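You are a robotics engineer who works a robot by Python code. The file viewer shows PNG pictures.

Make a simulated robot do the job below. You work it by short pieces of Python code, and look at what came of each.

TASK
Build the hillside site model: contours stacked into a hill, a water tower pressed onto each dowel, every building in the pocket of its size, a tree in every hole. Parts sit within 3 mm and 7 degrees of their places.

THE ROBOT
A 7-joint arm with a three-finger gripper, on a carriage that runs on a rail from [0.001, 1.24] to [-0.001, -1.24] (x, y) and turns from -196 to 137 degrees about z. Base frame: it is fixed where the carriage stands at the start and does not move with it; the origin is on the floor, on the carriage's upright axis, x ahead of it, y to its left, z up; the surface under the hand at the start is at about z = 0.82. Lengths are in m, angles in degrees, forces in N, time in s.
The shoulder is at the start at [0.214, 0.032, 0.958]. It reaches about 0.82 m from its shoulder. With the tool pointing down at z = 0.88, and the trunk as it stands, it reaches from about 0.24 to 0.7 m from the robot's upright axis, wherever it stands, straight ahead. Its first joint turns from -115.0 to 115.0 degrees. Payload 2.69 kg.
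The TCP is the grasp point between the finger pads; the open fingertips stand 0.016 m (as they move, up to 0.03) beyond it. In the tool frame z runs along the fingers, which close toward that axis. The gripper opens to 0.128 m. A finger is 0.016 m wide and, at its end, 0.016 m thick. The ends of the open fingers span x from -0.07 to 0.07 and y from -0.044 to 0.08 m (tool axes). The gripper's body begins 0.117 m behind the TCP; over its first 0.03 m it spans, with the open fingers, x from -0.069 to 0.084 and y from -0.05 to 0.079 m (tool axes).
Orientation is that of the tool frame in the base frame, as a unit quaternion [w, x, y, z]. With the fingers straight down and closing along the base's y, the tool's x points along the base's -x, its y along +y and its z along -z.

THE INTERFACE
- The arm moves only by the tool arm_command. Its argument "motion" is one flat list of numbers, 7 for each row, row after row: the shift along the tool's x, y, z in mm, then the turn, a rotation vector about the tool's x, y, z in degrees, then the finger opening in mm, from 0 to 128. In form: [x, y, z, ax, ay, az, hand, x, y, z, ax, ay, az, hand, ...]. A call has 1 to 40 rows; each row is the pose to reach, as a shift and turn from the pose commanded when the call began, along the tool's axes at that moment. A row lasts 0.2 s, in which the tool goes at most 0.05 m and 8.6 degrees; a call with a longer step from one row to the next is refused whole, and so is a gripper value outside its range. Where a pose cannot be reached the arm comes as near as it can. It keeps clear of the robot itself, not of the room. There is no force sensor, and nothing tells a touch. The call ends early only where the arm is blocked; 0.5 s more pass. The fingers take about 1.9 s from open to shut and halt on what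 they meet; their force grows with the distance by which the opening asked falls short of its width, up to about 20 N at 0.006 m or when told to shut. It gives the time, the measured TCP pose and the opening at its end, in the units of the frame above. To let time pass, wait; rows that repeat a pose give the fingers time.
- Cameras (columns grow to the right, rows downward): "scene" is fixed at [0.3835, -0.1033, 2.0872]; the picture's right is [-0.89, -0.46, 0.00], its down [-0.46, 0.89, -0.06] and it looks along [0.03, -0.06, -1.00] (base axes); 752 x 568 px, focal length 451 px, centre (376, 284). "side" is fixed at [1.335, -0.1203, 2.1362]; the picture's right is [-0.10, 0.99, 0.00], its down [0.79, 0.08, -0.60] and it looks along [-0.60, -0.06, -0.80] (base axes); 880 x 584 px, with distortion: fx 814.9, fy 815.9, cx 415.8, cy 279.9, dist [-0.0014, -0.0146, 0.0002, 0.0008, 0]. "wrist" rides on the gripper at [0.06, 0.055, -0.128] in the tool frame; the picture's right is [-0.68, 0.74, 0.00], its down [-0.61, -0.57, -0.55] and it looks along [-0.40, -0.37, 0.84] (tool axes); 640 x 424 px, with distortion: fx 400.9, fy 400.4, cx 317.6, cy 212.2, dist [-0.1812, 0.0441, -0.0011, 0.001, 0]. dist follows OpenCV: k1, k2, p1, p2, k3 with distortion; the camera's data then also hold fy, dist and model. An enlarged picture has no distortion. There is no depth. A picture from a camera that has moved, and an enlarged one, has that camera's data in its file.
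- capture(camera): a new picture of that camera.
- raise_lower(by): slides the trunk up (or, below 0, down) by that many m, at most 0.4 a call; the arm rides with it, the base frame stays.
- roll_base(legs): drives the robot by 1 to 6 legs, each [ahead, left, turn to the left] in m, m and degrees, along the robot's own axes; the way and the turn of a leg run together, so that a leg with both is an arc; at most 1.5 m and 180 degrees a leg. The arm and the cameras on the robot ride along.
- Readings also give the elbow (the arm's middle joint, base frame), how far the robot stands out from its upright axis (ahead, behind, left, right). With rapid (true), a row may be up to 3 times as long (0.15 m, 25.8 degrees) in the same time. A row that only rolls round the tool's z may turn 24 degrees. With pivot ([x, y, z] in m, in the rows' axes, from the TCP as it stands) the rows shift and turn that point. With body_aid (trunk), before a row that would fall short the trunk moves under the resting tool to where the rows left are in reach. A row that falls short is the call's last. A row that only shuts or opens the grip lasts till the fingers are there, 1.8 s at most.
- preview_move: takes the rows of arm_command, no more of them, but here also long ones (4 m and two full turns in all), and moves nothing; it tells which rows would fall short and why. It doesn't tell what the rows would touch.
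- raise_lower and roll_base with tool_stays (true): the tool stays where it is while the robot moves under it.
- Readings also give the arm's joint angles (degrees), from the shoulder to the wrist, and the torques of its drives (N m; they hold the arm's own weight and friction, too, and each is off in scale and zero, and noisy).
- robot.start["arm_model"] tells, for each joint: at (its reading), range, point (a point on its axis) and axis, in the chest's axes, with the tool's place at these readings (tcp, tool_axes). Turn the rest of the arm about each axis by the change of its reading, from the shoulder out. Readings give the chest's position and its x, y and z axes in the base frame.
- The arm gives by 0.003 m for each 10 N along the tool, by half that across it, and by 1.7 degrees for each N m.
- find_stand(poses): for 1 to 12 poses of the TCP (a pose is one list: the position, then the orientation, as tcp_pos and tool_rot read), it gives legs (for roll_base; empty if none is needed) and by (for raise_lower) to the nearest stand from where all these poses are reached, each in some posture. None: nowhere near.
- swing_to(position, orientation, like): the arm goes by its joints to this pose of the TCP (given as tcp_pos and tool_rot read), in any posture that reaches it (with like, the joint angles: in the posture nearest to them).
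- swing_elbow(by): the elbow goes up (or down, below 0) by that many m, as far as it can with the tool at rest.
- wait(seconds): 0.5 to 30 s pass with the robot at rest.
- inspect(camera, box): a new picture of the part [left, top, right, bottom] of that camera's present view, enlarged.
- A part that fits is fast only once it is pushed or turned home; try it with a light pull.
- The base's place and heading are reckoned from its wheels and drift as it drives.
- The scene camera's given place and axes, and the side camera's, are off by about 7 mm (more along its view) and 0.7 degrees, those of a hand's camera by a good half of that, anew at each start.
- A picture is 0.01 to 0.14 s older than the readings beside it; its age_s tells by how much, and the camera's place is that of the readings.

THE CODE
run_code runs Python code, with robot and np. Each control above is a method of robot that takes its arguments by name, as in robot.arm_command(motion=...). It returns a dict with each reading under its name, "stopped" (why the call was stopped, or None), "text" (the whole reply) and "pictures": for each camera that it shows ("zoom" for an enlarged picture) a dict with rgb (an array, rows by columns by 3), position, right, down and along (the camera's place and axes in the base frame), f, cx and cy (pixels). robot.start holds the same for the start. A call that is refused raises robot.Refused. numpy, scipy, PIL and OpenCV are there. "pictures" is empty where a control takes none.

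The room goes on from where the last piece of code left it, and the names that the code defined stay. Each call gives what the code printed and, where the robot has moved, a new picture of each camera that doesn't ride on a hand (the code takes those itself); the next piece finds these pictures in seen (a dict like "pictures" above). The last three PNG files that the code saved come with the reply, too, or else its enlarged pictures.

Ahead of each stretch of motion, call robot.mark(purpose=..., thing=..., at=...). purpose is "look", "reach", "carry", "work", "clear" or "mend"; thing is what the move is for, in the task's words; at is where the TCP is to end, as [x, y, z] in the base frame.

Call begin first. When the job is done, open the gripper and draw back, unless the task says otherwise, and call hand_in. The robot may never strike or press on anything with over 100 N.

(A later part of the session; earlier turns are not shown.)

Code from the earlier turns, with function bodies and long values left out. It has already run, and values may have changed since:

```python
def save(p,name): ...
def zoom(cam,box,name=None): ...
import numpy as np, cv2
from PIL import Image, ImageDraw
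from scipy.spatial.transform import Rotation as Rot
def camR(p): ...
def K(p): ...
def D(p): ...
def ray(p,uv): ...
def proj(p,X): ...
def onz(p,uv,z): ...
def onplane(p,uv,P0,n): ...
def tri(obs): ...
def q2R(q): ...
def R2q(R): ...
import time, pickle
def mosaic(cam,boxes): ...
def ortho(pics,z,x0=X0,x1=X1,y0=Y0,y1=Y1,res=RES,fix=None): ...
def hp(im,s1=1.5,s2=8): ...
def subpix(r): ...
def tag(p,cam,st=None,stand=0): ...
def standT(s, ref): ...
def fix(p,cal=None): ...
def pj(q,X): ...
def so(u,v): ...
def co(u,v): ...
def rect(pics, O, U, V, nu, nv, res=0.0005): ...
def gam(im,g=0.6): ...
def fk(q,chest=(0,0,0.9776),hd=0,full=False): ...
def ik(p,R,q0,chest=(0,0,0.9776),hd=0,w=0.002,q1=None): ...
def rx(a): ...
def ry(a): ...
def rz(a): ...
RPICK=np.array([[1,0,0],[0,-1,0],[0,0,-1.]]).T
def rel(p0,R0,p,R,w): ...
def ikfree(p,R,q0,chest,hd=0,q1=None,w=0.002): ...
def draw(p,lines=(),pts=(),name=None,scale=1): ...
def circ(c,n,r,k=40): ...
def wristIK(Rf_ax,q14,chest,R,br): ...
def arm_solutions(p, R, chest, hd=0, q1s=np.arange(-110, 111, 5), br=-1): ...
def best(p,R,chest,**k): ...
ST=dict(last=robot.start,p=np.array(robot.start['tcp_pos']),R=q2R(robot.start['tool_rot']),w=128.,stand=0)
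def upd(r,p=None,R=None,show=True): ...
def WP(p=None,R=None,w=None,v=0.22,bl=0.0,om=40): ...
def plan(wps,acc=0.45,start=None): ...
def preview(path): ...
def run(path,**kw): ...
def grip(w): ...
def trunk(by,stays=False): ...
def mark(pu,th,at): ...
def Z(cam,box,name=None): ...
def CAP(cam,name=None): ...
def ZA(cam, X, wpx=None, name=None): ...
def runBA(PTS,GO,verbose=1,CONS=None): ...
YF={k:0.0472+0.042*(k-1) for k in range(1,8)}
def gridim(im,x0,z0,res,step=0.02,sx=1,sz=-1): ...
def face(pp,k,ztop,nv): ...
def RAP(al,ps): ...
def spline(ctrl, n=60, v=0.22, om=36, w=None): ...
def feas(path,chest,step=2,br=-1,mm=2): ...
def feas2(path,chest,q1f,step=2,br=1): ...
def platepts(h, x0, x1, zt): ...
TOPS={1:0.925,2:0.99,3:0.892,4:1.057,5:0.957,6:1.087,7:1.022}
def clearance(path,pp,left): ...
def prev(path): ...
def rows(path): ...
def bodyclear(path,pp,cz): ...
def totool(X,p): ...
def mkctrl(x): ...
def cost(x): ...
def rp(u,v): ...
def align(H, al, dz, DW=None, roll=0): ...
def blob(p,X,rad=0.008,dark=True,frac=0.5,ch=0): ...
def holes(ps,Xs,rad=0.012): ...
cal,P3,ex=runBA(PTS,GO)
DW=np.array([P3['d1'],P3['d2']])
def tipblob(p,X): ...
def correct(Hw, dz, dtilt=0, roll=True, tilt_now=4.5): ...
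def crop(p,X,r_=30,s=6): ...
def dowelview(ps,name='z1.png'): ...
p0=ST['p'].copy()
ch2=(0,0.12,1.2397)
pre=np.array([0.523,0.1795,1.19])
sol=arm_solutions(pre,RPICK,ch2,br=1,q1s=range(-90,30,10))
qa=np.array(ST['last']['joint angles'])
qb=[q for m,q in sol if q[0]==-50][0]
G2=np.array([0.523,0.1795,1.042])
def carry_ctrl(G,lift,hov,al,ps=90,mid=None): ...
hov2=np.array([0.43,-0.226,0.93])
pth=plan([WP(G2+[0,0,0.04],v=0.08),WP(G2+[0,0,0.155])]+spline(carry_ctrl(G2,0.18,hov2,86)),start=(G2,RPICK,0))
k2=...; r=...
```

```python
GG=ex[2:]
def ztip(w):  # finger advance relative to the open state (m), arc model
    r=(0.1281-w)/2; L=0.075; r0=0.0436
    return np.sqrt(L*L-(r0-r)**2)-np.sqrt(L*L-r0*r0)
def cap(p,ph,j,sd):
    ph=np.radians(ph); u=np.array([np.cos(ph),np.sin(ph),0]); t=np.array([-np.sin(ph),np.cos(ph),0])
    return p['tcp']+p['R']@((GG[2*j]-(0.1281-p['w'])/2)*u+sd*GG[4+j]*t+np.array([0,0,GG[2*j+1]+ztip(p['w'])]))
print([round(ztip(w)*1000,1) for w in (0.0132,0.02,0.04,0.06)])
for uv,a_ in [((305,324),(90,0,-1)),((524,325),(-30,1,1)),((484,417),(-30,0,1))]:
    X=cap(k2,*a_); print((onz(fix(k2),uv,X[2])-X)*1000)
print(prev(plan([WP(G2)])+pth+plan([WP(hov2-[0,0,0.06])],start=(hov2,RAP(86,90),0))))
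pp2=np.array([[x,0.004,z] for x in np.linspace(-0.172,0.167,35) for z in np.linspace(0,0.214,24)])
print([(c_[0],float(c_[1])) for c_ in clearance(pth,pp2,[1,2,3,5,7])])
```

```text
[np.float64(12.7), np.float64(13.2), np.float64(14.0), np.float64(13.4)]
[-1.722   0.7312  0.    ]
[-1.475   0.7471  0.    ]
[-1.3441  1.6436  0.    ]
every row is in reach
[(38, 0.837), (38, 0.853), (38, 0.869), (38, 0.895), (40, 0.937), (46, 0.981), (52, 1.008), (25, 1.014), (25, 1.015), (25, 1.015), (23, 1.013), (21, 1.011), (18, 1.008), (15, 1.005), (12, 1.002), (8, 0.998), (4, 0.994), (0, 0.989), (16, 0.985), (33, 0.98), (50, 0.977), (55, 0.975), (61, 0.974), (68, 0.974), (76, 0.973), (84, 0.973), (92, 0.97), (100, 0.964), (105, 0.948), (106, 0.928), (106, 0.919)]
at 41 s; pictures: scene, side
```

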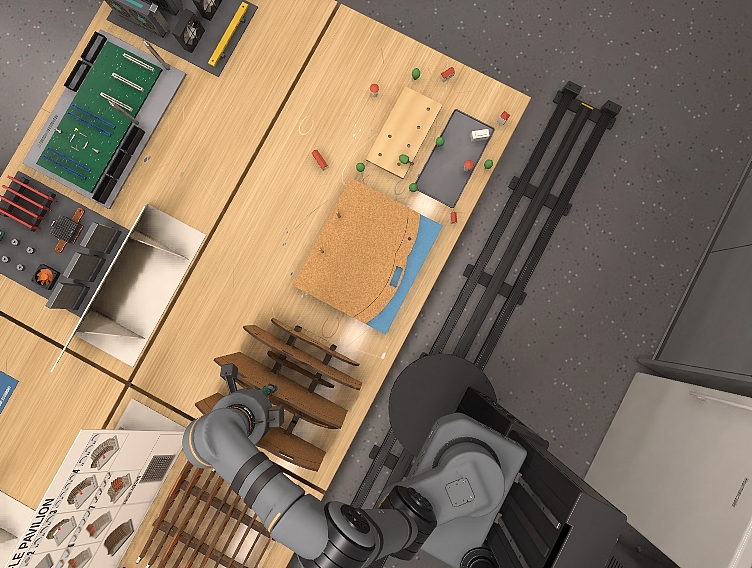

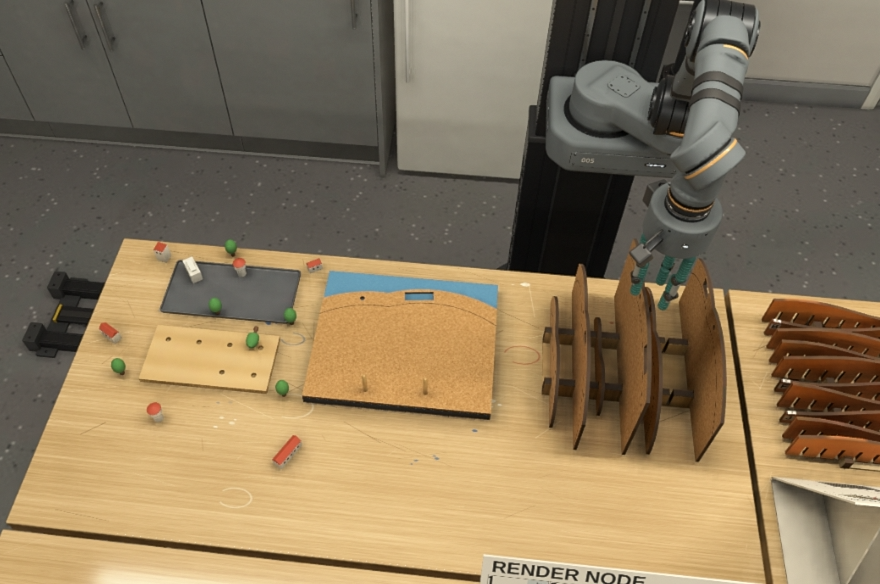

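```python
src7=r'''
def chest(): return tuple(ST['last']['chest position'])
def platecloud(G,xr,n=(9,5)):
    return np.array([[x,0.004,z] for x in np.linspace(xr[0]-G[0],xr[1]-G[0],n[0]) for z in np.linspace(0,G[2]-0.828,n[1])])
def boxdist(X,lo,hi): return np.linalg.norm(np.maximum(np.maximum(np.array(lo)-X,X-np.array(hi)),0),axis=1).min()
def rackclear(p,R,pp,left):
    X=p+pp@R.T; dm=9
    for k in left:
        # plate as a slab thickened to the sampling pitch
        dm=min(dm,boxdist(X,[0.35,YF[k]-0.01,0.8],[0.69,YF[k]+0.016,TOPS[k]]))
    return min(dm,boxdist(X,[0.45,0.03,0.8],[0.59,0.32,0.862]))
def optcarry(G,lift,hov,al,ps,left,xr,ch,T=40,x0=None,seed=0):
    top=G+[0,0,lift]; pps=platecloud(G,xr,(13,4))
    def mk(x): return [[*(top-[0,0,0.03]),0,0],[*(top+[0,0,0.012]),0,0]]+[list(r_) for r_ in x.reshape(-1,5)*[1,1,1,300,300]]+[[*(hov+[0,0,0.045]),al,ps],[*hov,al,ps]]
    def cost(x):
        w=spline(mk(x),n=22); path=[(k['p'],k['R'],0) for k in w]; c_=0
        for i,(p,R,_) in enumerate(path):
            if i<2: continue
            s=arm_solutions(p,R,ch,q1s=[-40,-20,0,20],br=1); s2=sorted([min(m,q[5]-35) for m,q in s],reverse=True)+[-20,-20]
            c_+=max(0,22-s2[1])**2*0.01
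            c_+=max(0,28-1000*rackclear(p,R,pps,left))**2*0.004
            if i<len(path)-2: c_+=max(0,0.925-(p+pps@R.T)[:,2].min())**2*4000
        L=sum(max(np.linalg.norm(path[i+1][0]-path[i][0])/0.22,np.degrees(Rot.from_matrix(path[i][1].T@path[i+1][1]).magnitude())/41) for i in range(len(path)-1))
        C=np.array(mk(x))/[1,1,1,300,300]; sm=(np.diff(C,2,axis=0)**2).sum()
        return c_+L*0.5+sm*6
    if x0 is None:
        x0=(np.array([[0.52,G[1]*0.6-0.05,top[2]+0.01,5,35],[0.53,G[1]*0.2-0.14,top[2]-0.01,25,85],[0.5*hov[0]+0.28,-0.22,(top[2]+hov[2])/2+0.02,62,98]])/[1,1,1,300,300]).ravel()
    rng=np.random.default_rng(seed); bx,bc=x0,cost(x0); t0=time.time()
    while time.time()-t0<T:
        x=bx+rng.normal(size=len(bx))*0.012*(rng.random(len(bx))<0.3); cc=cost(x)
        if cc<bc: bx,bc=x,cc
    ctrl=mk(bx)
    path=plan([WP(G+[0,0,min(0.036,lift-0.031)],v=0.08),WP(top-[0,0,0.03])]+spline(ctrl,om=41),start=(G,RPICK,0))
    ppf=platecloud(G,xr,(35,12))
    print('cost',round(bc,2),'rows',len(path),'clear',[round(1000*rackclear(p,R,ppf,left)) for p,R,w in path])
    return ctrl,path
def Hnom(G): return np.array([[0.4635-G[0],0.0055,G[2]-0.8532],[0.5712-G[0],0.0055,G[2]-0.8580]])
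'''
open('h7.py','w').write(src7); exec(src7)
G2=np.array([0.523,0.1785,1.046])
hov2,Rh,ps=align(Hnom(G2),86.5,0.020); print(hov2,ps)
ctrl2,car2=optcarry(G2,0.19,hov2,86.5,ps,[1,2,3,5,7],(0.351,0.69),chest())
print(np.array(ctrl2)); print(prev(plan([WP(G2)])+car2+plan([WP(hov2-[0,0,0.05])],start=(hov2,Rh,0))))
```

```text
[ 0.4275 -0.2272  0.9218] 90.03095304021306
cost 2.23 rows 25 clear [0, 0, 7, 28, 31, 42, 39, 40, 44, 46, 46, 50, 59, 70, 82, 93, 92, 92, 93, 95, 97, 98, 97, 97, 97]
[[ 0.523   0.1785  1.206   0.      0.    ]
 [ 0.523   0.1785  1.248   0.      0.    ]
 [ 0.5341  0.0389  1.2589 11.8269 31.1402]
 [ 0.5248 -0.118   1.2124 27.5534 67.6138]
 [ 0.4879 -0.2059  1.0927 52.8289 87.3739]
 [ 0.4275 -0.2272  0.9668 86.5    90.031 ]
 [ 0.4275 -0.2272  0.9218 86.5    90.031 ]]
every row is in reach
at 41 s; pictures: scene, side
```

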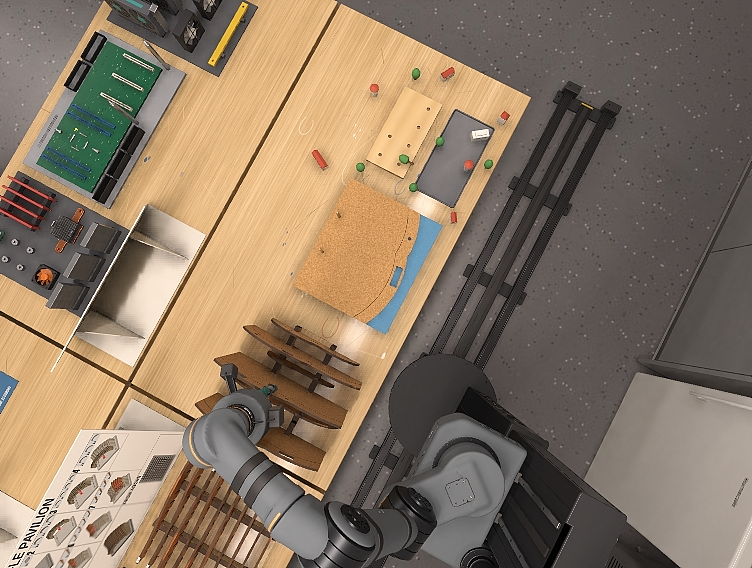

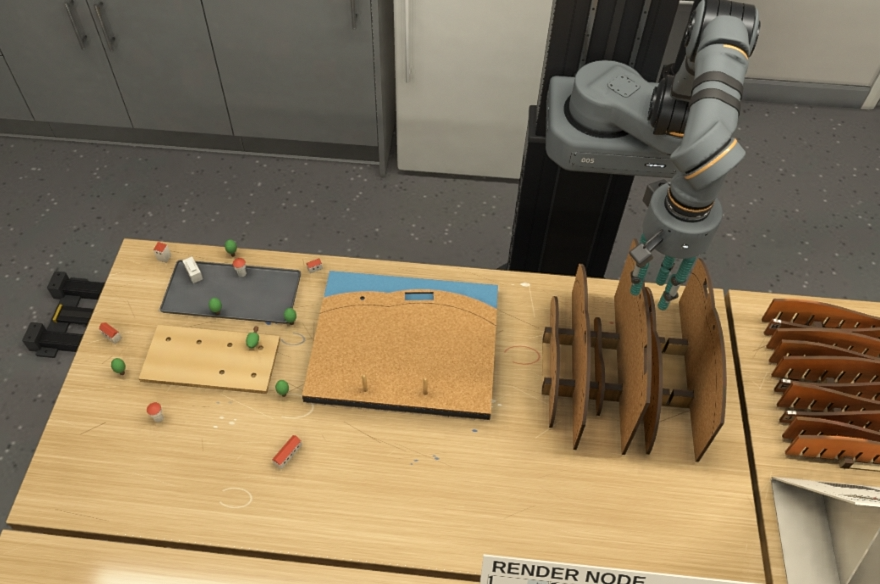

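```python
def measure(name='z1.png',guess=None,rad=0.012):
    mid=DW.mean(0)+[0,0,0.005]; ps=[ZA('side',mid),ZA('scene',mid)]
    Hw=holes(ps,guess if guess is not None else DW+[0,0,0.004],rad); print('offset mm',np.round((Hw-DW)*1000,2).tolist()); 
    Image.fromarray(np.vstack([np.hstack([gam(crop(p,X,28,5),0.7) for X in Hw]) for p in ps])).save(name)
    return Hw
r=run(plan([WP(G2,v=0.08)])); r=grip(0)
if not r['stopped'] and 0.011<r['gripper_width']<0.016:
    mark('carry','second contour',[0.4275,-0.2272,0.87])
    r=run(car2)
    Hw=measure(guess=ST['p']+Hnom(G2)@ST['R'].T-[0,0,0.002])
```

```text
t 42.2 stopped None tcp [0.5235 0.1777 1.0458] err mm [ 0.5 -0.8 -0.2] deg [ 0.    0.11 -0.11] w 0.0401 
  q [-54.7, 65.3, 25.4, 90.7, -21.2, 75.5, 148.4] tq [-0.65, 0.45, -12.44, -5.13, 0.03, -0.07, 0.08] chest [-0.0002, 0.1211, 1.1542]
t 43.1 stopped None tcp [0.5233 0.1783 1.0449] err mm [ 0.3 -0.2 -1.1] deg [ 0.    0.11 -0.11] w 0.0132 
  q [-54.8, 65.4, 25.5, 90.9, -21.1, 75.2, 148.5] tq [-0.16, 0.2, -12.82, -5.64, -0.03, -0.06, 0.0] chest [-0.0001, 0.121, 1.1542]
t 48.5 stopped None tcp [ 0.4288 -0.2278  0.9204] err mm [ 1.3 -0.6 -1.4] deg [-0.11  0.28  0.09] w 0.0132 
  q [27.8, 72.6, 79.0, 112.2, 48.9, 101.6, -132.6] tq [-0.77, 0.6, -13.25, 0.69, -0.5, 1.77, 0.08] chest [-0.0003, 0.1188, 1.1543]
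hole [ 0.6227 -0.2832  0.9129] [0.1, 0.1] dia [np.float64(8.35), np.float64(8.37)]
hole [ 0.6149 -0.1752  0.9134] [0.1, 0.1] dia [np.float64(8.33), np.float64(8.31)]
offset mm [[2.41, 3.67, 17.1], [-0.54, 3.51, 17.73]]
at 49 s; pictures: scene, side, z1.png
```

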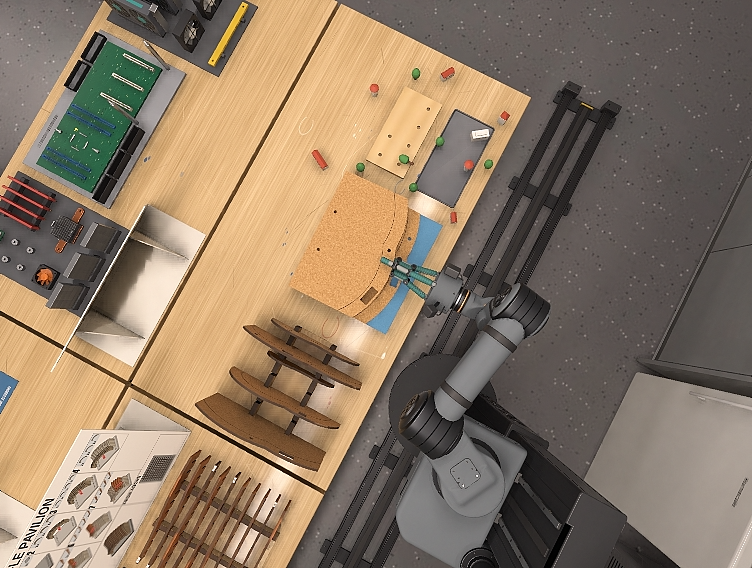

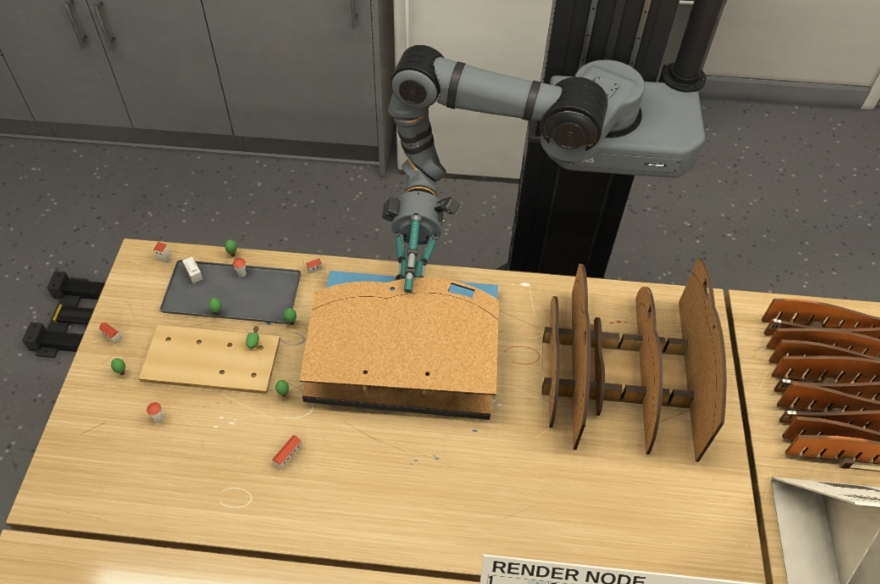

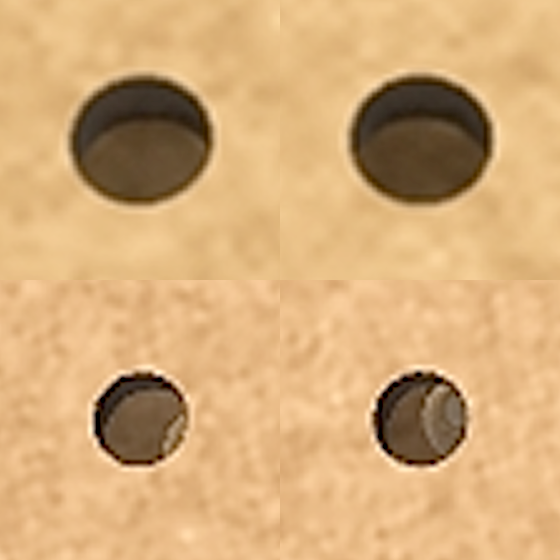

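```python
p_,R_=correct(Hw,0.007)
r=run(plan([WP(p_,R_,v=0.03)]))
Hw=measure(guess=DW+[0,0,0.007])
```

```text
yaw -1.56 roll 0.06 shift [ -0.93  -3.59 -10.42]
t 49.7 stopped None tcp [ 0.4261 -0.2255  0.9111] err mm [-0.5  0.1 -0.3] deg [ 0.05 -0.12 -0.25] w 0.0132 
  q [27.5, 73.7, 81.5, 111.9, 49.9, 101.9, -134.9] tq [-0.6, 0.33, -13.53, 0.67, -0.59, 1.89, 0.03] chest [-0.0004, 0.1191, 1.1543]
hole [ 0.62   -0.287   0.9026] [0.1, 0.1] dia [np.float64(8.62), np.float64(8.33)]
hole [ 0.6149 -0.1788  0.9037] [0.1, 0.1] dia [np.float64(8.46), np.float64(8.37)]
offset mm [[-0.27, -0.15, 6.79], [-0.48, -0.13, 8.02]]
at 50 s; pictures: scene, side, z1.png
```

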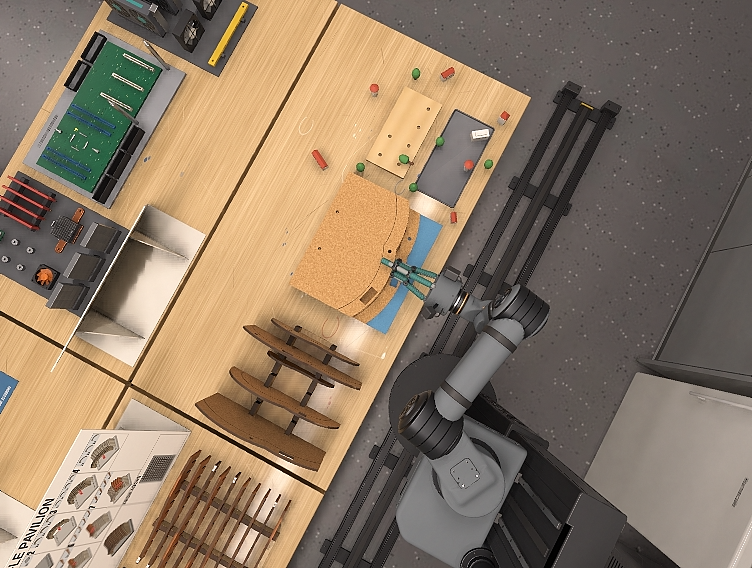

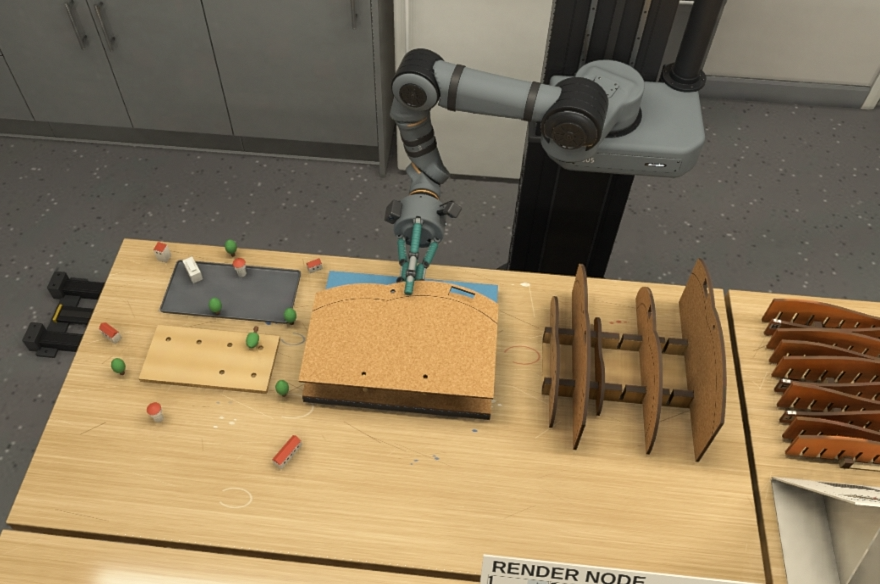

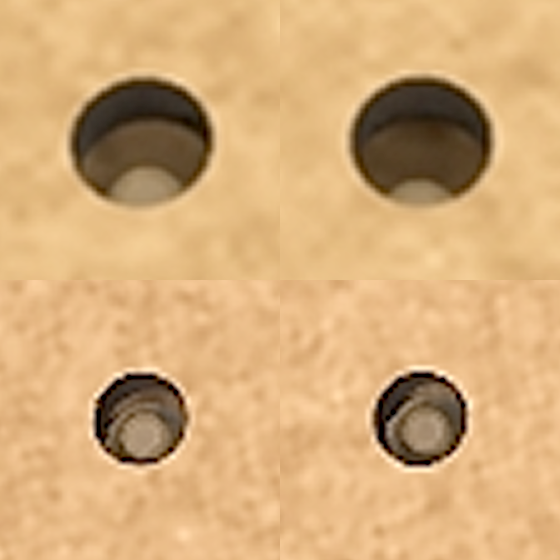

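```python
p0=ST['p']+[0.0004,0.0001,0]
r=run(plan([WP(p0-[0,0,0.012],v=0.02,bl=0.003),WP([p0[0],p0[1],0.8708],v=0.04)]))
h2=ZA('side',DW.mean(0)-[0.06,0,0.03],220,name='z1.png')
G3=np.array([0.518,0.3053,1.010])
def retpath(G,back=0.05,al0=None,zc=None,w=40):
    p0=ST['p'].copy(); R0=ST['R']; al0=np.degrees(np.arccos(-R0[2,2])); ps0=np.degrees(np.arctan2(R0[1,2],R0[0,2]))+90
    b_=p0+[-back,0,0]; zc=zc or G[2]+0.11
    ctrl=[[*b_,al0,ps0],[*(b_+[-0.012,0,0.001]),al0,ps0],[*(b_+[-0.005,0,0.08]),al0-6,ps0],[0.5,-0.17,zc,42,80],[0.52,G[1]*0.5-0.03,zc+0.03,8,25],[G[0],G[1],zc,0,0],[G[0],G[1],G[2]+0.06,0,0],[G[0],G[1],G[2]+0.04,0,0]]
    sp=spline(ctrl,om=41)
    for i,k in enumerate(sp): k['w']=w if i>=12 else None
    return plan([WP(b_,v=0.04)]+sp+[WP(G,v=0.07)])
back=retpath(G3); print(len(back),prev(back))
hov3,Rh,ps=align(Hnom(G3),85.5,0.018); print(hov3,ps)
ctrl3,car3=optcarry(G3,0.185,hov3,85.5,ps,[1,2,3,5],(0.351,0.69),chest(),T=30)
print(np.array(ctrl3)); print(prev(back+car3))
```

```text
t 51.5 stopped None tcp [ 0.4276 -0.2254  0.8705] err mm [ 0.6  0.1 -0.3] deg [ 0.06  0.11 -0.02] w 0.0132 
  q [28.7, 72.0, 89.3, 104.3, 50.3, 101.7, -135.0] tq [0.21, -0.1, -12.89, 0.37, -0.52, 1.72, 0.07] chest [-0.0004, 0.1192, 1.1543]
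31 every row is in reach
[ 0.4635 -0.2322  0.9203] 90.03405579174637
cost 2.43 rows 26 clear [0, 0, 6, 35, 70, 74, 64, 71, 49, 48, 50, 50, 49, 45, 39, 31, 40, 58, 73, 76, 81, 86, 92, 95, 97, 97]
[[ 0.518   0.3053  1.165   0.      0.    ]
 [ 0.518   0.3053  1.207   0.      0.    ]
 [ 0.5415  0.1183  1.2309  9.8209 36.986 ]
 [ 0.5465 -0.0778  1.1948 22.8335 75.217 ]
 [ 0.5095 -0.2051  1.0819 54.4865 92.0112]
 [ 0.4635 -0.2322  0.9653 85.5    90.0341]
 [ 0.4635 -0.2322  0.9203 85.5    90.0341]]
every row is in reach
at 51 s; pictures: scene, side, z1.png
```

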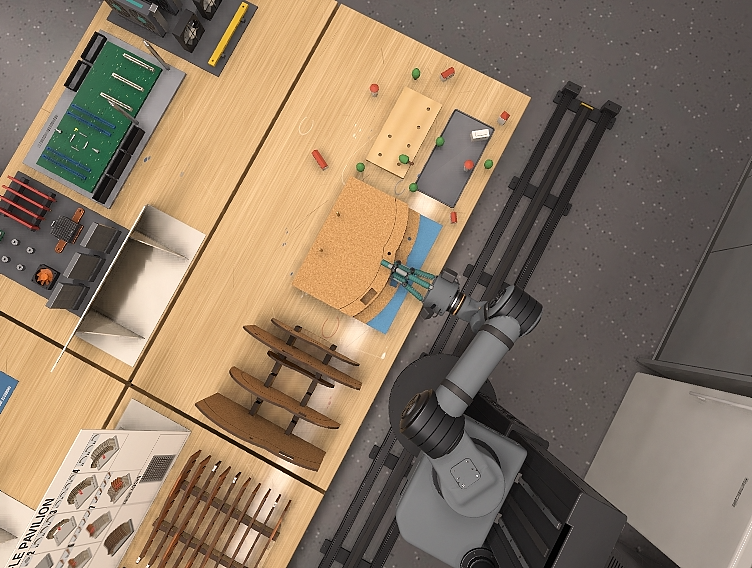

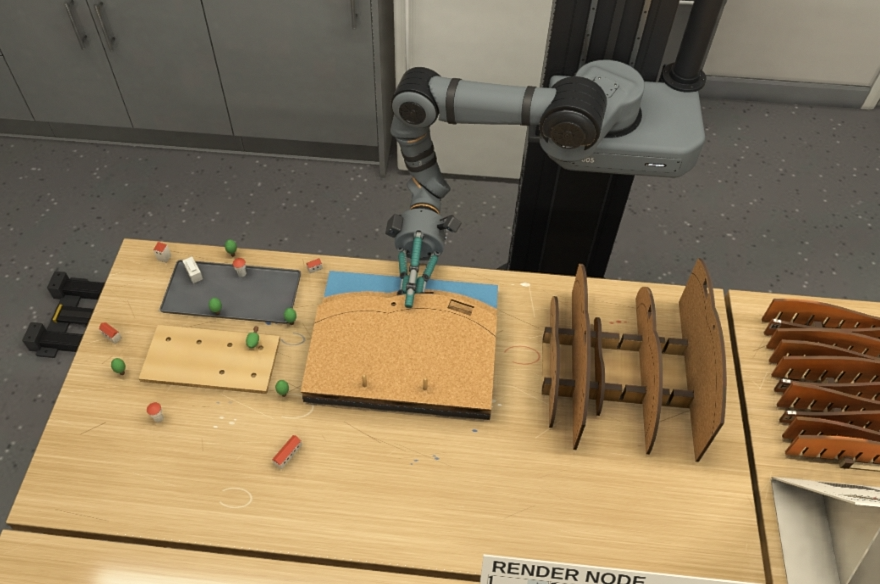

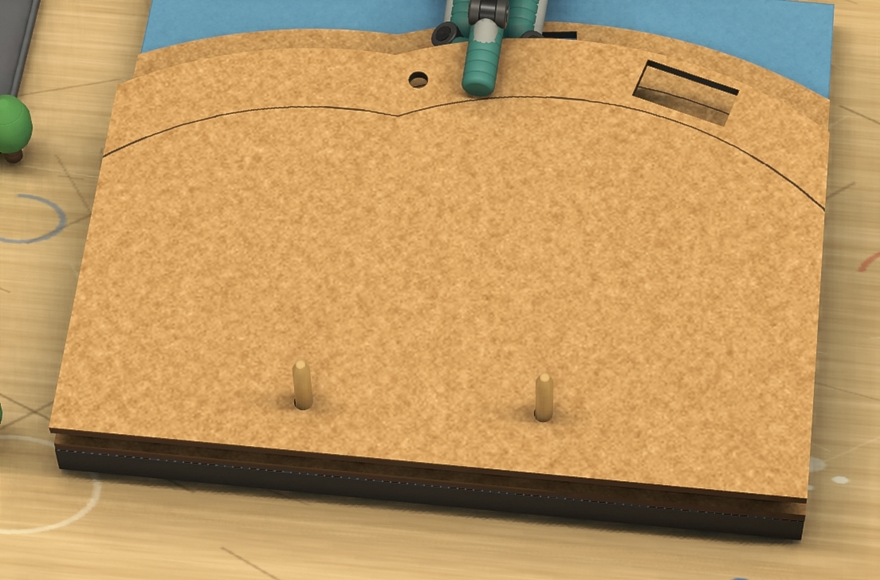

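```python
def slideout(name,back=0.05,w=19,v=0.04):
    p0=ST['p'].copy(); mark('clear',name,p0+[-back,0,0])
    return run([(p0,ST['R'],w)]+plan([WP(p0+[-back,0,0],w=w,v=v)]))
def retpath(G,zc=None,w=40):
    b_=ST['p'].copy(); R0=ST['R']; al0=np.degrees(np.arccos(-R0[2,2])); ps0=np.degrees(np.arctan2(R0[1,2],R0[0,2]))+90
    zc=zc or G[2]+0.11
    ctrl=[[*b_,al0,ps0],[*(b_+[-0.003,0,0.07]),al0-6,ps0],[0.5*b_[0]+0.31,-0.17,zc,42,80],[0.52,G[1]*0.5-0.03,zc+0.03,8,25],[G[0],G[1],zc,0,0],[G[0],G[1],G[2]+0.06,0,0],[G[0],G[1],G[2]+0.04,0,0]]
    sp=spline(ctrl,om=41)
    for i,k in enumerate(sp): k['w']=w if i>=8 else None
    return plan(sp+[WP(G,v=0.07)])
def flatcheck(n):
    # back corners' height from both cameras is drawn for the n-th layer
    c1=ZA('side',[0.53,-0.228,0.85],250); z=0.839+0.006*n
    draw(c1,[([[0.6437,-0.3986,z],[0.6445,-0.0585,z]],'red')],name='z1.png'); return c1
r=slideout('second contour')
c1=flatcheck(2)
```

```text
t 53.7 stopped None tcp [ 0.3768 -0.2255  0.8706] err mm [-0.2  0.  -0.2] deg [ 0.06  0.11 -0.02] w 0.0191 
  q [34.6, 75.7, 89.3, 104.9, 42.5, 98.5, -133.6] tq [-0.16, -0.06, -11.92, 0.58, -0.53, 1.34, 0.07] chest [-0.0005, 0.1192, 1.1543]
at 54 s; pictures: scene, side, z1.png
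```

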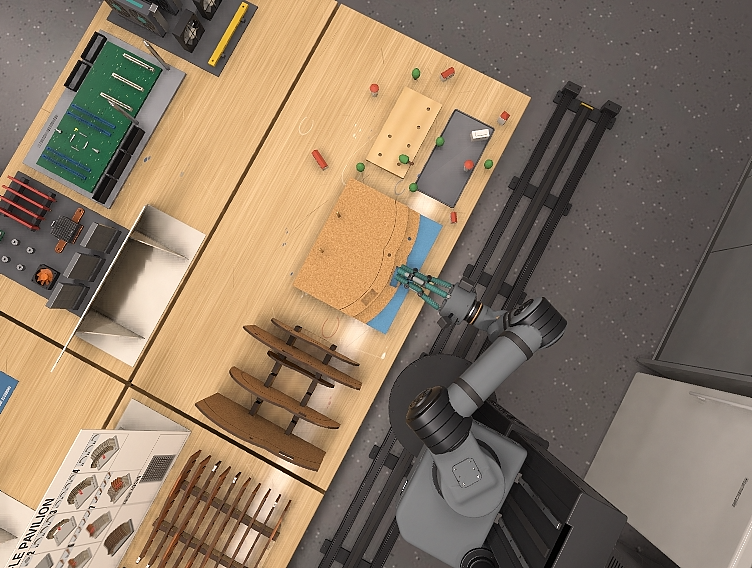

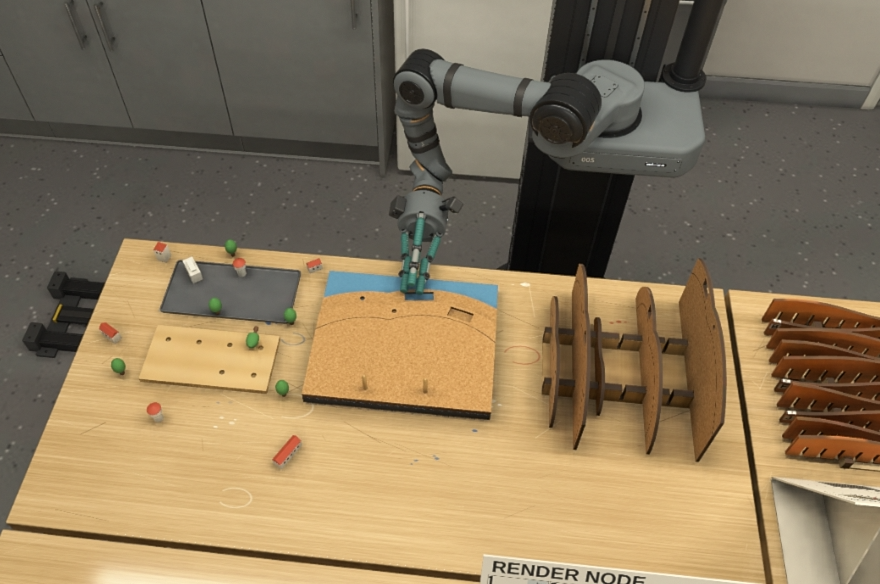

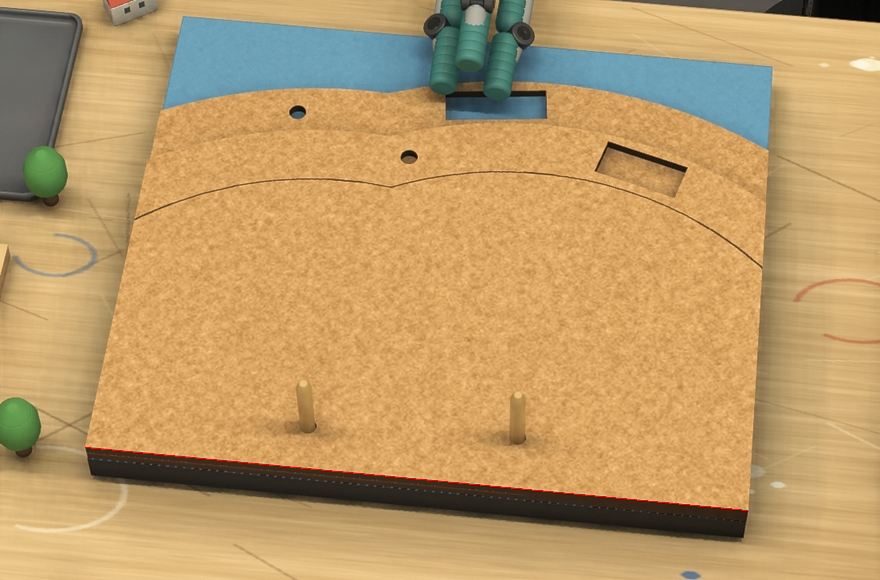

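```python
def biased(G,al,dz=0.017):
    hv,Rh,ps=align(Hnom(G),al,dz); dR=rz(-1.56); c_=DW.mean(0)
    return c_+dR@(hv-c_)+[-0.0006,-0.0036,0.0015],ps-1.56
def carrypath(G,lift,ctrl):
    top=G+[0,0,lift]
    return plan([WP(G+[0,0,min(0.036,lift-0.031)],v=0.08),WP(top-[0,0,0.03])]+spline(ctrl,om=41),start=(G,RPICK,0))
hov3,ps=biased(G3,85.5); ctrl3[-1]=[*hov3,85.5,ps]; ctrl3[-2]=[*(hov3+[0,0,0.045]),85.5,ps]; car3=carrypath(G3,0.185,ctrl3)
back=retpath(G3); t=prev(back+car3); print(len(back),t)
if t.startswith('every'):
    mark('reach','third contour',G3); r=run(back)
    k1=CAP('wrist','z1.png'); k2=ZA('side',ST['p']+[0,0,0.02],150,'z2.png')
```

```text
24 every row is in reach
t 59.1 stopped None tcp [0.5181 0.3057 1.0106] err mm [0.1 0.4 0.6] deg [0.11 0.23 0.11] w 0.04 
  q [-65.7, 59.6, 31.2, 90.2, -18.8, 69.0, 167.0] tq [-0.65, 0.09, -13.57, -5.0, 0.01, -0.04, 0.06] chest [-0.0004, 0.1191, 1.1543]
at 59 s; pictures: scene, side, z1.png, z2.png
```

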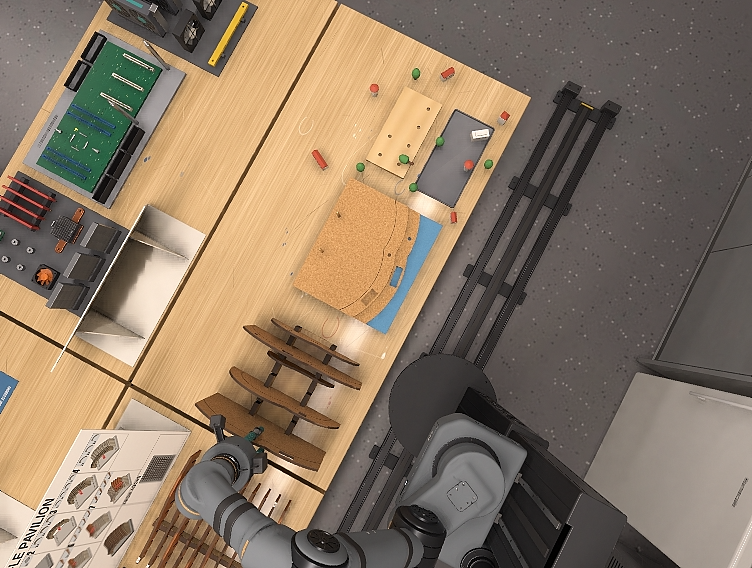

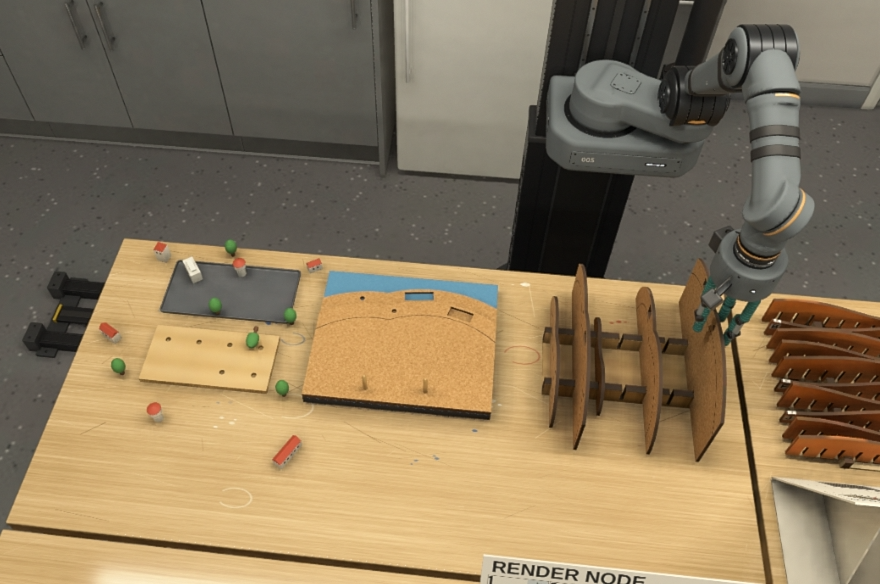

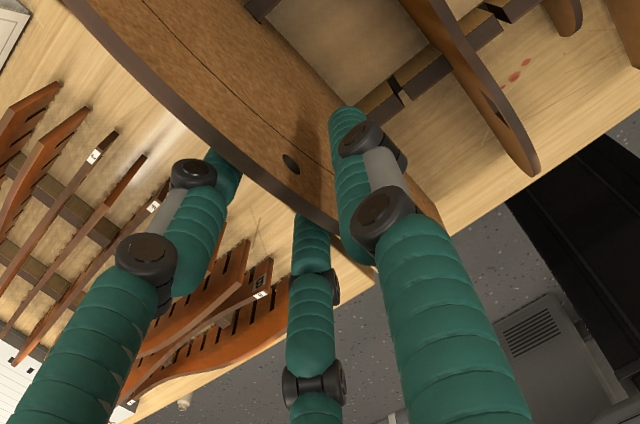

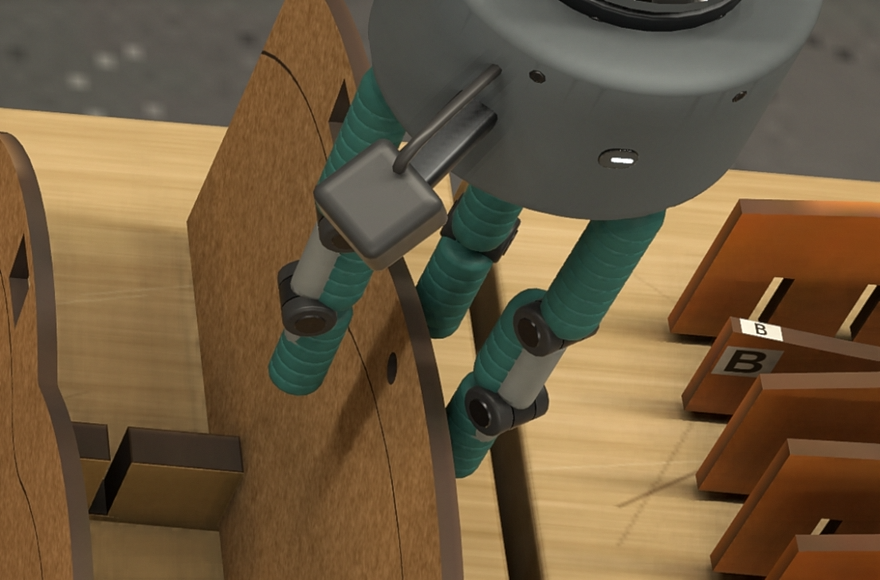

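```python
def gripcarry(name,car,zfin):
    r=grip(0)
    if r['stopped'] or not 0.011<r['gripper_width']<0.016: print('grip?'); return None
    t=prev(car)
    if not t.startswith('every'): print(t); return None
    mark('carry',name,[car[-1][0][0],car[-1][0][1],zfin]); r=run(car)
    return measure(guess=DW+[0,0,0.017])
Hw=gripcarry('third contour',car3,0.878)
```

```text
t 60.1 stopped None tcp [0.518  0.3055 1.0105] err mm [0.  0.2 0.5] deg [0.   0.23 0.11] w 0.0129 
  q [-65.7, 59.5, 31.3, 90.2, -18.9, 69.0, 167.0] tq [-0.66, -0.19, -13.64, -5.41, 0.06, -0.06, 0.11] chest [-0.0005, 0.1192, 1.1543]
t 65.8 stopped None tcp [ 0.4633 -0.2315  0.9208] err mm [ 0.3  0.1 -0. ] deg [-0.17  0.09  0.16] w 0.0129 
  q [27.1, 66.1, 78.2, 114.0, 57.2, 102.7, -134.4] tq [-0.5, 0.7, -13.47, 0.33, -0.55, 1.63, 0.03] chest [0.0, 0.1186, 1.1537]
hole [ 0.6204 -0.2906  0.9124] [0.0, 0.0] dia [np.float64(8.39), np.float64(8.34)]
hole [ 0.6179 -0.1823  0.9125] [0.0, 0.0] dia [np.float64(8.35), np.float64(8.37)]
offset mm [[0.12, -3.7, 16.57], [2.52, -3.61, 16.86]]
at 66 s; pictures: scene, side, z1.png
```

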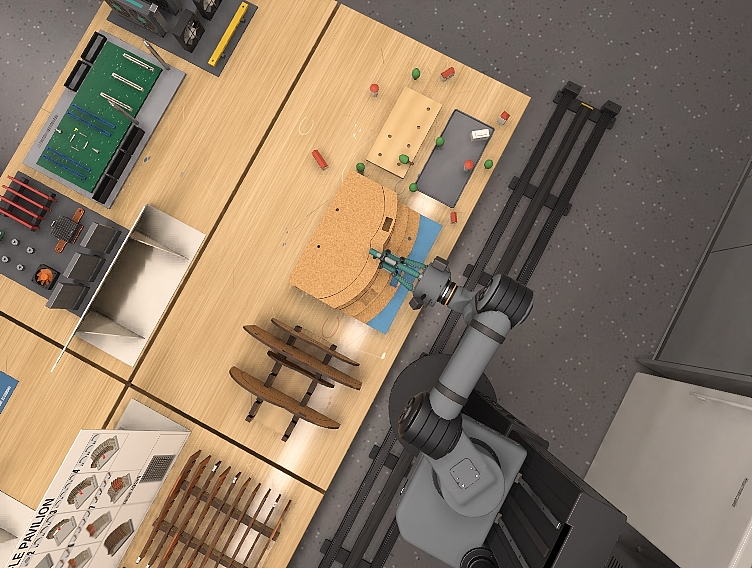

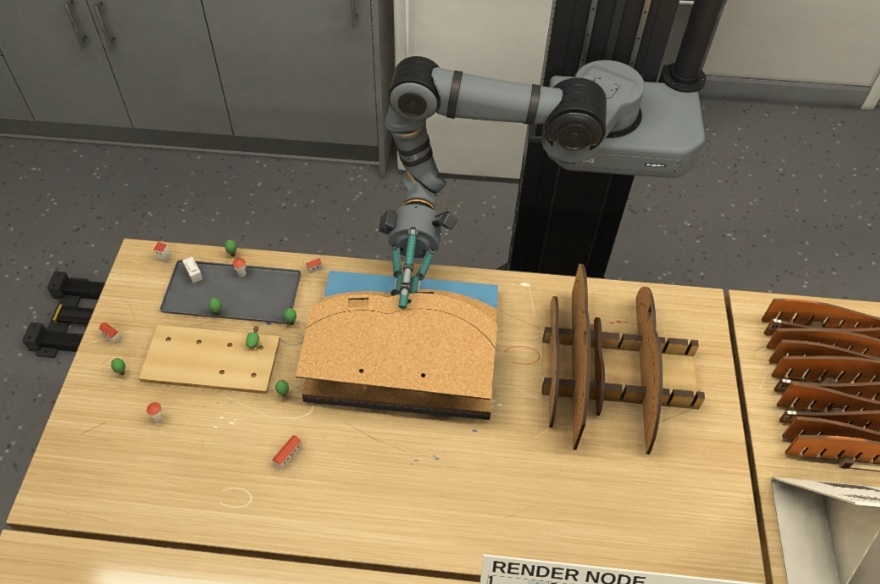

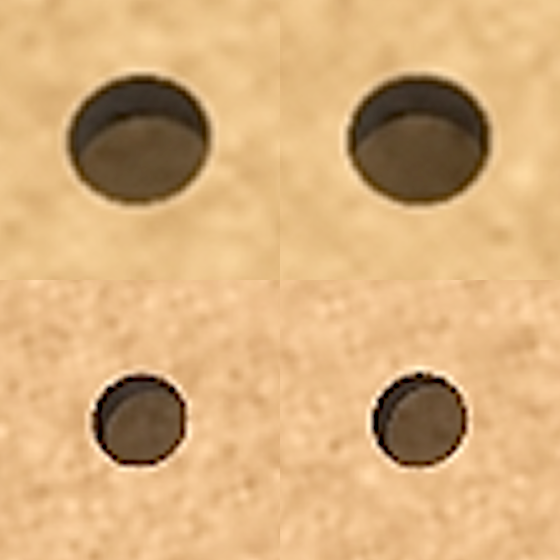

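```python
def thread(Hw,zfin,tilt=4.5):
    p_,R_=correct(Hw,0.007,tilt_now=tilt)
    r=run(plan([WP(p_,R_,v=0.03)]))
    Hw=measure(guess=DW+[0,0,0.007]); off=(Hw-DW)
    if np.abs(off[:,:2]).max()>0.002: print('too far off'); return Hw
    p_,R_=correct(Hw,off[:,2].mean()-0.003,roll=False)
    r=run(plan([WP(p_,R_,v=0.015,bl=0.001),WP(p_-[0,0,0.008],v=0.02,bl=0.003),WP([p_[0],p_[1],zfin],v=0.04)]))
    ZA('side',DW.mean(0)-[0.06,0,0.03],220,name='z2.png')
    return Hw
Hw=thread(Hw,0.878,5)
```

```text
yaw 1.27 roll 0.04 shift [-1.32  3.65 -9.72]
t 66.6 stopped None tcp [ 0.4626 -0.2315  0.9102] err mm [ 1.  -0.1 -0.9] deg [-0.1   0.03  0.09] w 0.0129 
  q [28.0, 65.2, 80.0, 111.5, 56.0, 102.4, -133.4] tq [-0.64, 0.67, -13.73, 0.26, -0.45, 1.68, -0.01] chest [-0.0001, 0.1186, 1.1537]
hole [ 0.62   -0.2867  0.9028] [0.1, 0.1] dia [np.float64(8.59), np.float64(8.35)]
hole [ 0.6153 -0.1784  0.9034] [0.1, 0.1] dia [np.float64(8.53), np.float64(8.31)]
offset mm [[-0.32, 0.18, 7.03], [-0.06, 0.23, 7.76]]
yaw 0.14 roll 0 shift [ 0.19 -0.21 -3.  ]
t 68.4 stopped None tcp [ 0.4625 -0.2321  0.8781] err mm [ 0.7 -0.1  0.1] deg [-0.04 -0.14  0.  ] w 0.0129 
  q [29.0, 63.9, 86.8, 105.0, 56.2, 102.7, -133.9] tq [0.73, 0.76, -13.61, 0.29, -0.29, 1.47, 0.04] chest [-0.0001, 0.1187, 1.1537]
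at 68 s; pictures: scene, side, z1.png, z2.png
```

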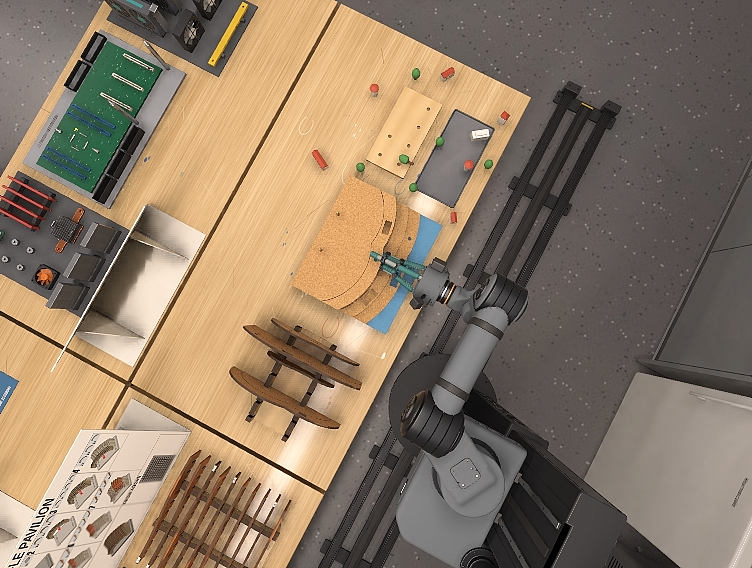

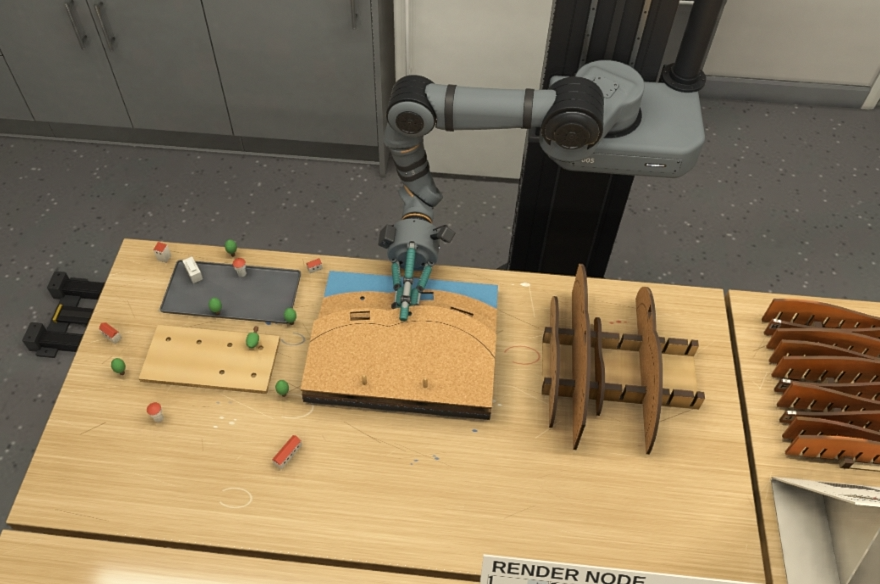

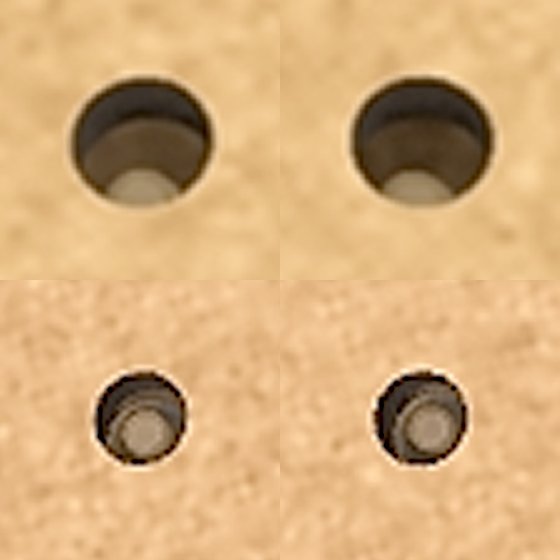

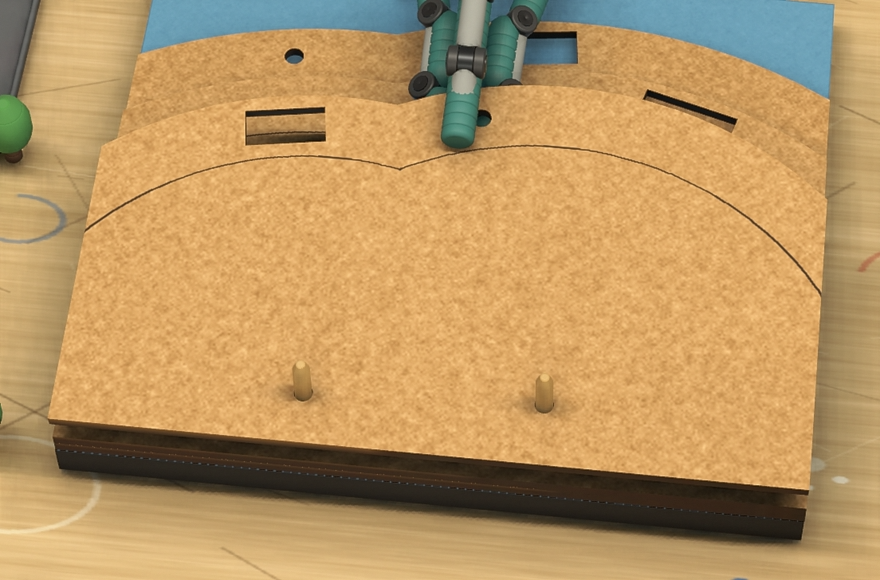

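```python
r=slideout('third contour'); c1=flatcheck(3)
G4=np.array([0.519,0.0947,0.9825])
hov4,Rh,ps=align(Hnom(G4),85,0.018); hov4+=[-0.001,0,0]; print(hov4,ps)
ctrl4,car4=optcarry(G4,0.135,hov4,85,ps,[1,3,5],(0.351,0.69),chest(),T=30)
back=retpath(G4,zc=1.08); print(np.array(ctrl4)); print(len(back),prev(back+car4))
```

```text
t 71.1 stopped None tcp [ 0.4117 -0.2319  0.8777] err mm [-0.1  0.1 -0.3] deg [-0.1  -0.09 -0.17] w 0.0185 
  q [34.3, 67.9, 86.9, 106.6, 48.6, 99.7, -133.9] tq [-0.41, 0.14, -12.76, 0.82, -0.57, 1.28, 0.05] chest [-0.0002, 0.1187, 1.1537]
[ 0.4899 -0.2312  0.9193] 90.03589746112984
cost 2.17 rows 24 clear [0, 0, 8, 27, 31, 46, 57, 64, 70, 74, 77, 80, 82, 83, 85, 87, 90, 93, 96, 97, 98, 97, 97, 97]
[[ 0.519   0.0947  1.0875  0.      0.    ]
 [ 0.519   0.0947  1.1295  0.      0.    ]
 [ 0.5045 -0.0086  1.1574  9.5776 40.3669]
 [ 0.505  -0.1384  1.1483 29.9637 79.68  ]
 [ 0.4988 -0.215   1.0725 56.1684 89.7062]
 [ 0.4899 -0.2312  0.9643 85.     90.0359]
 [ 0.4899 -0.2312  0.9193 85.     90.0359]]
23 every row is in reach
at 71 s; pictures: scene, side, z1.png
```

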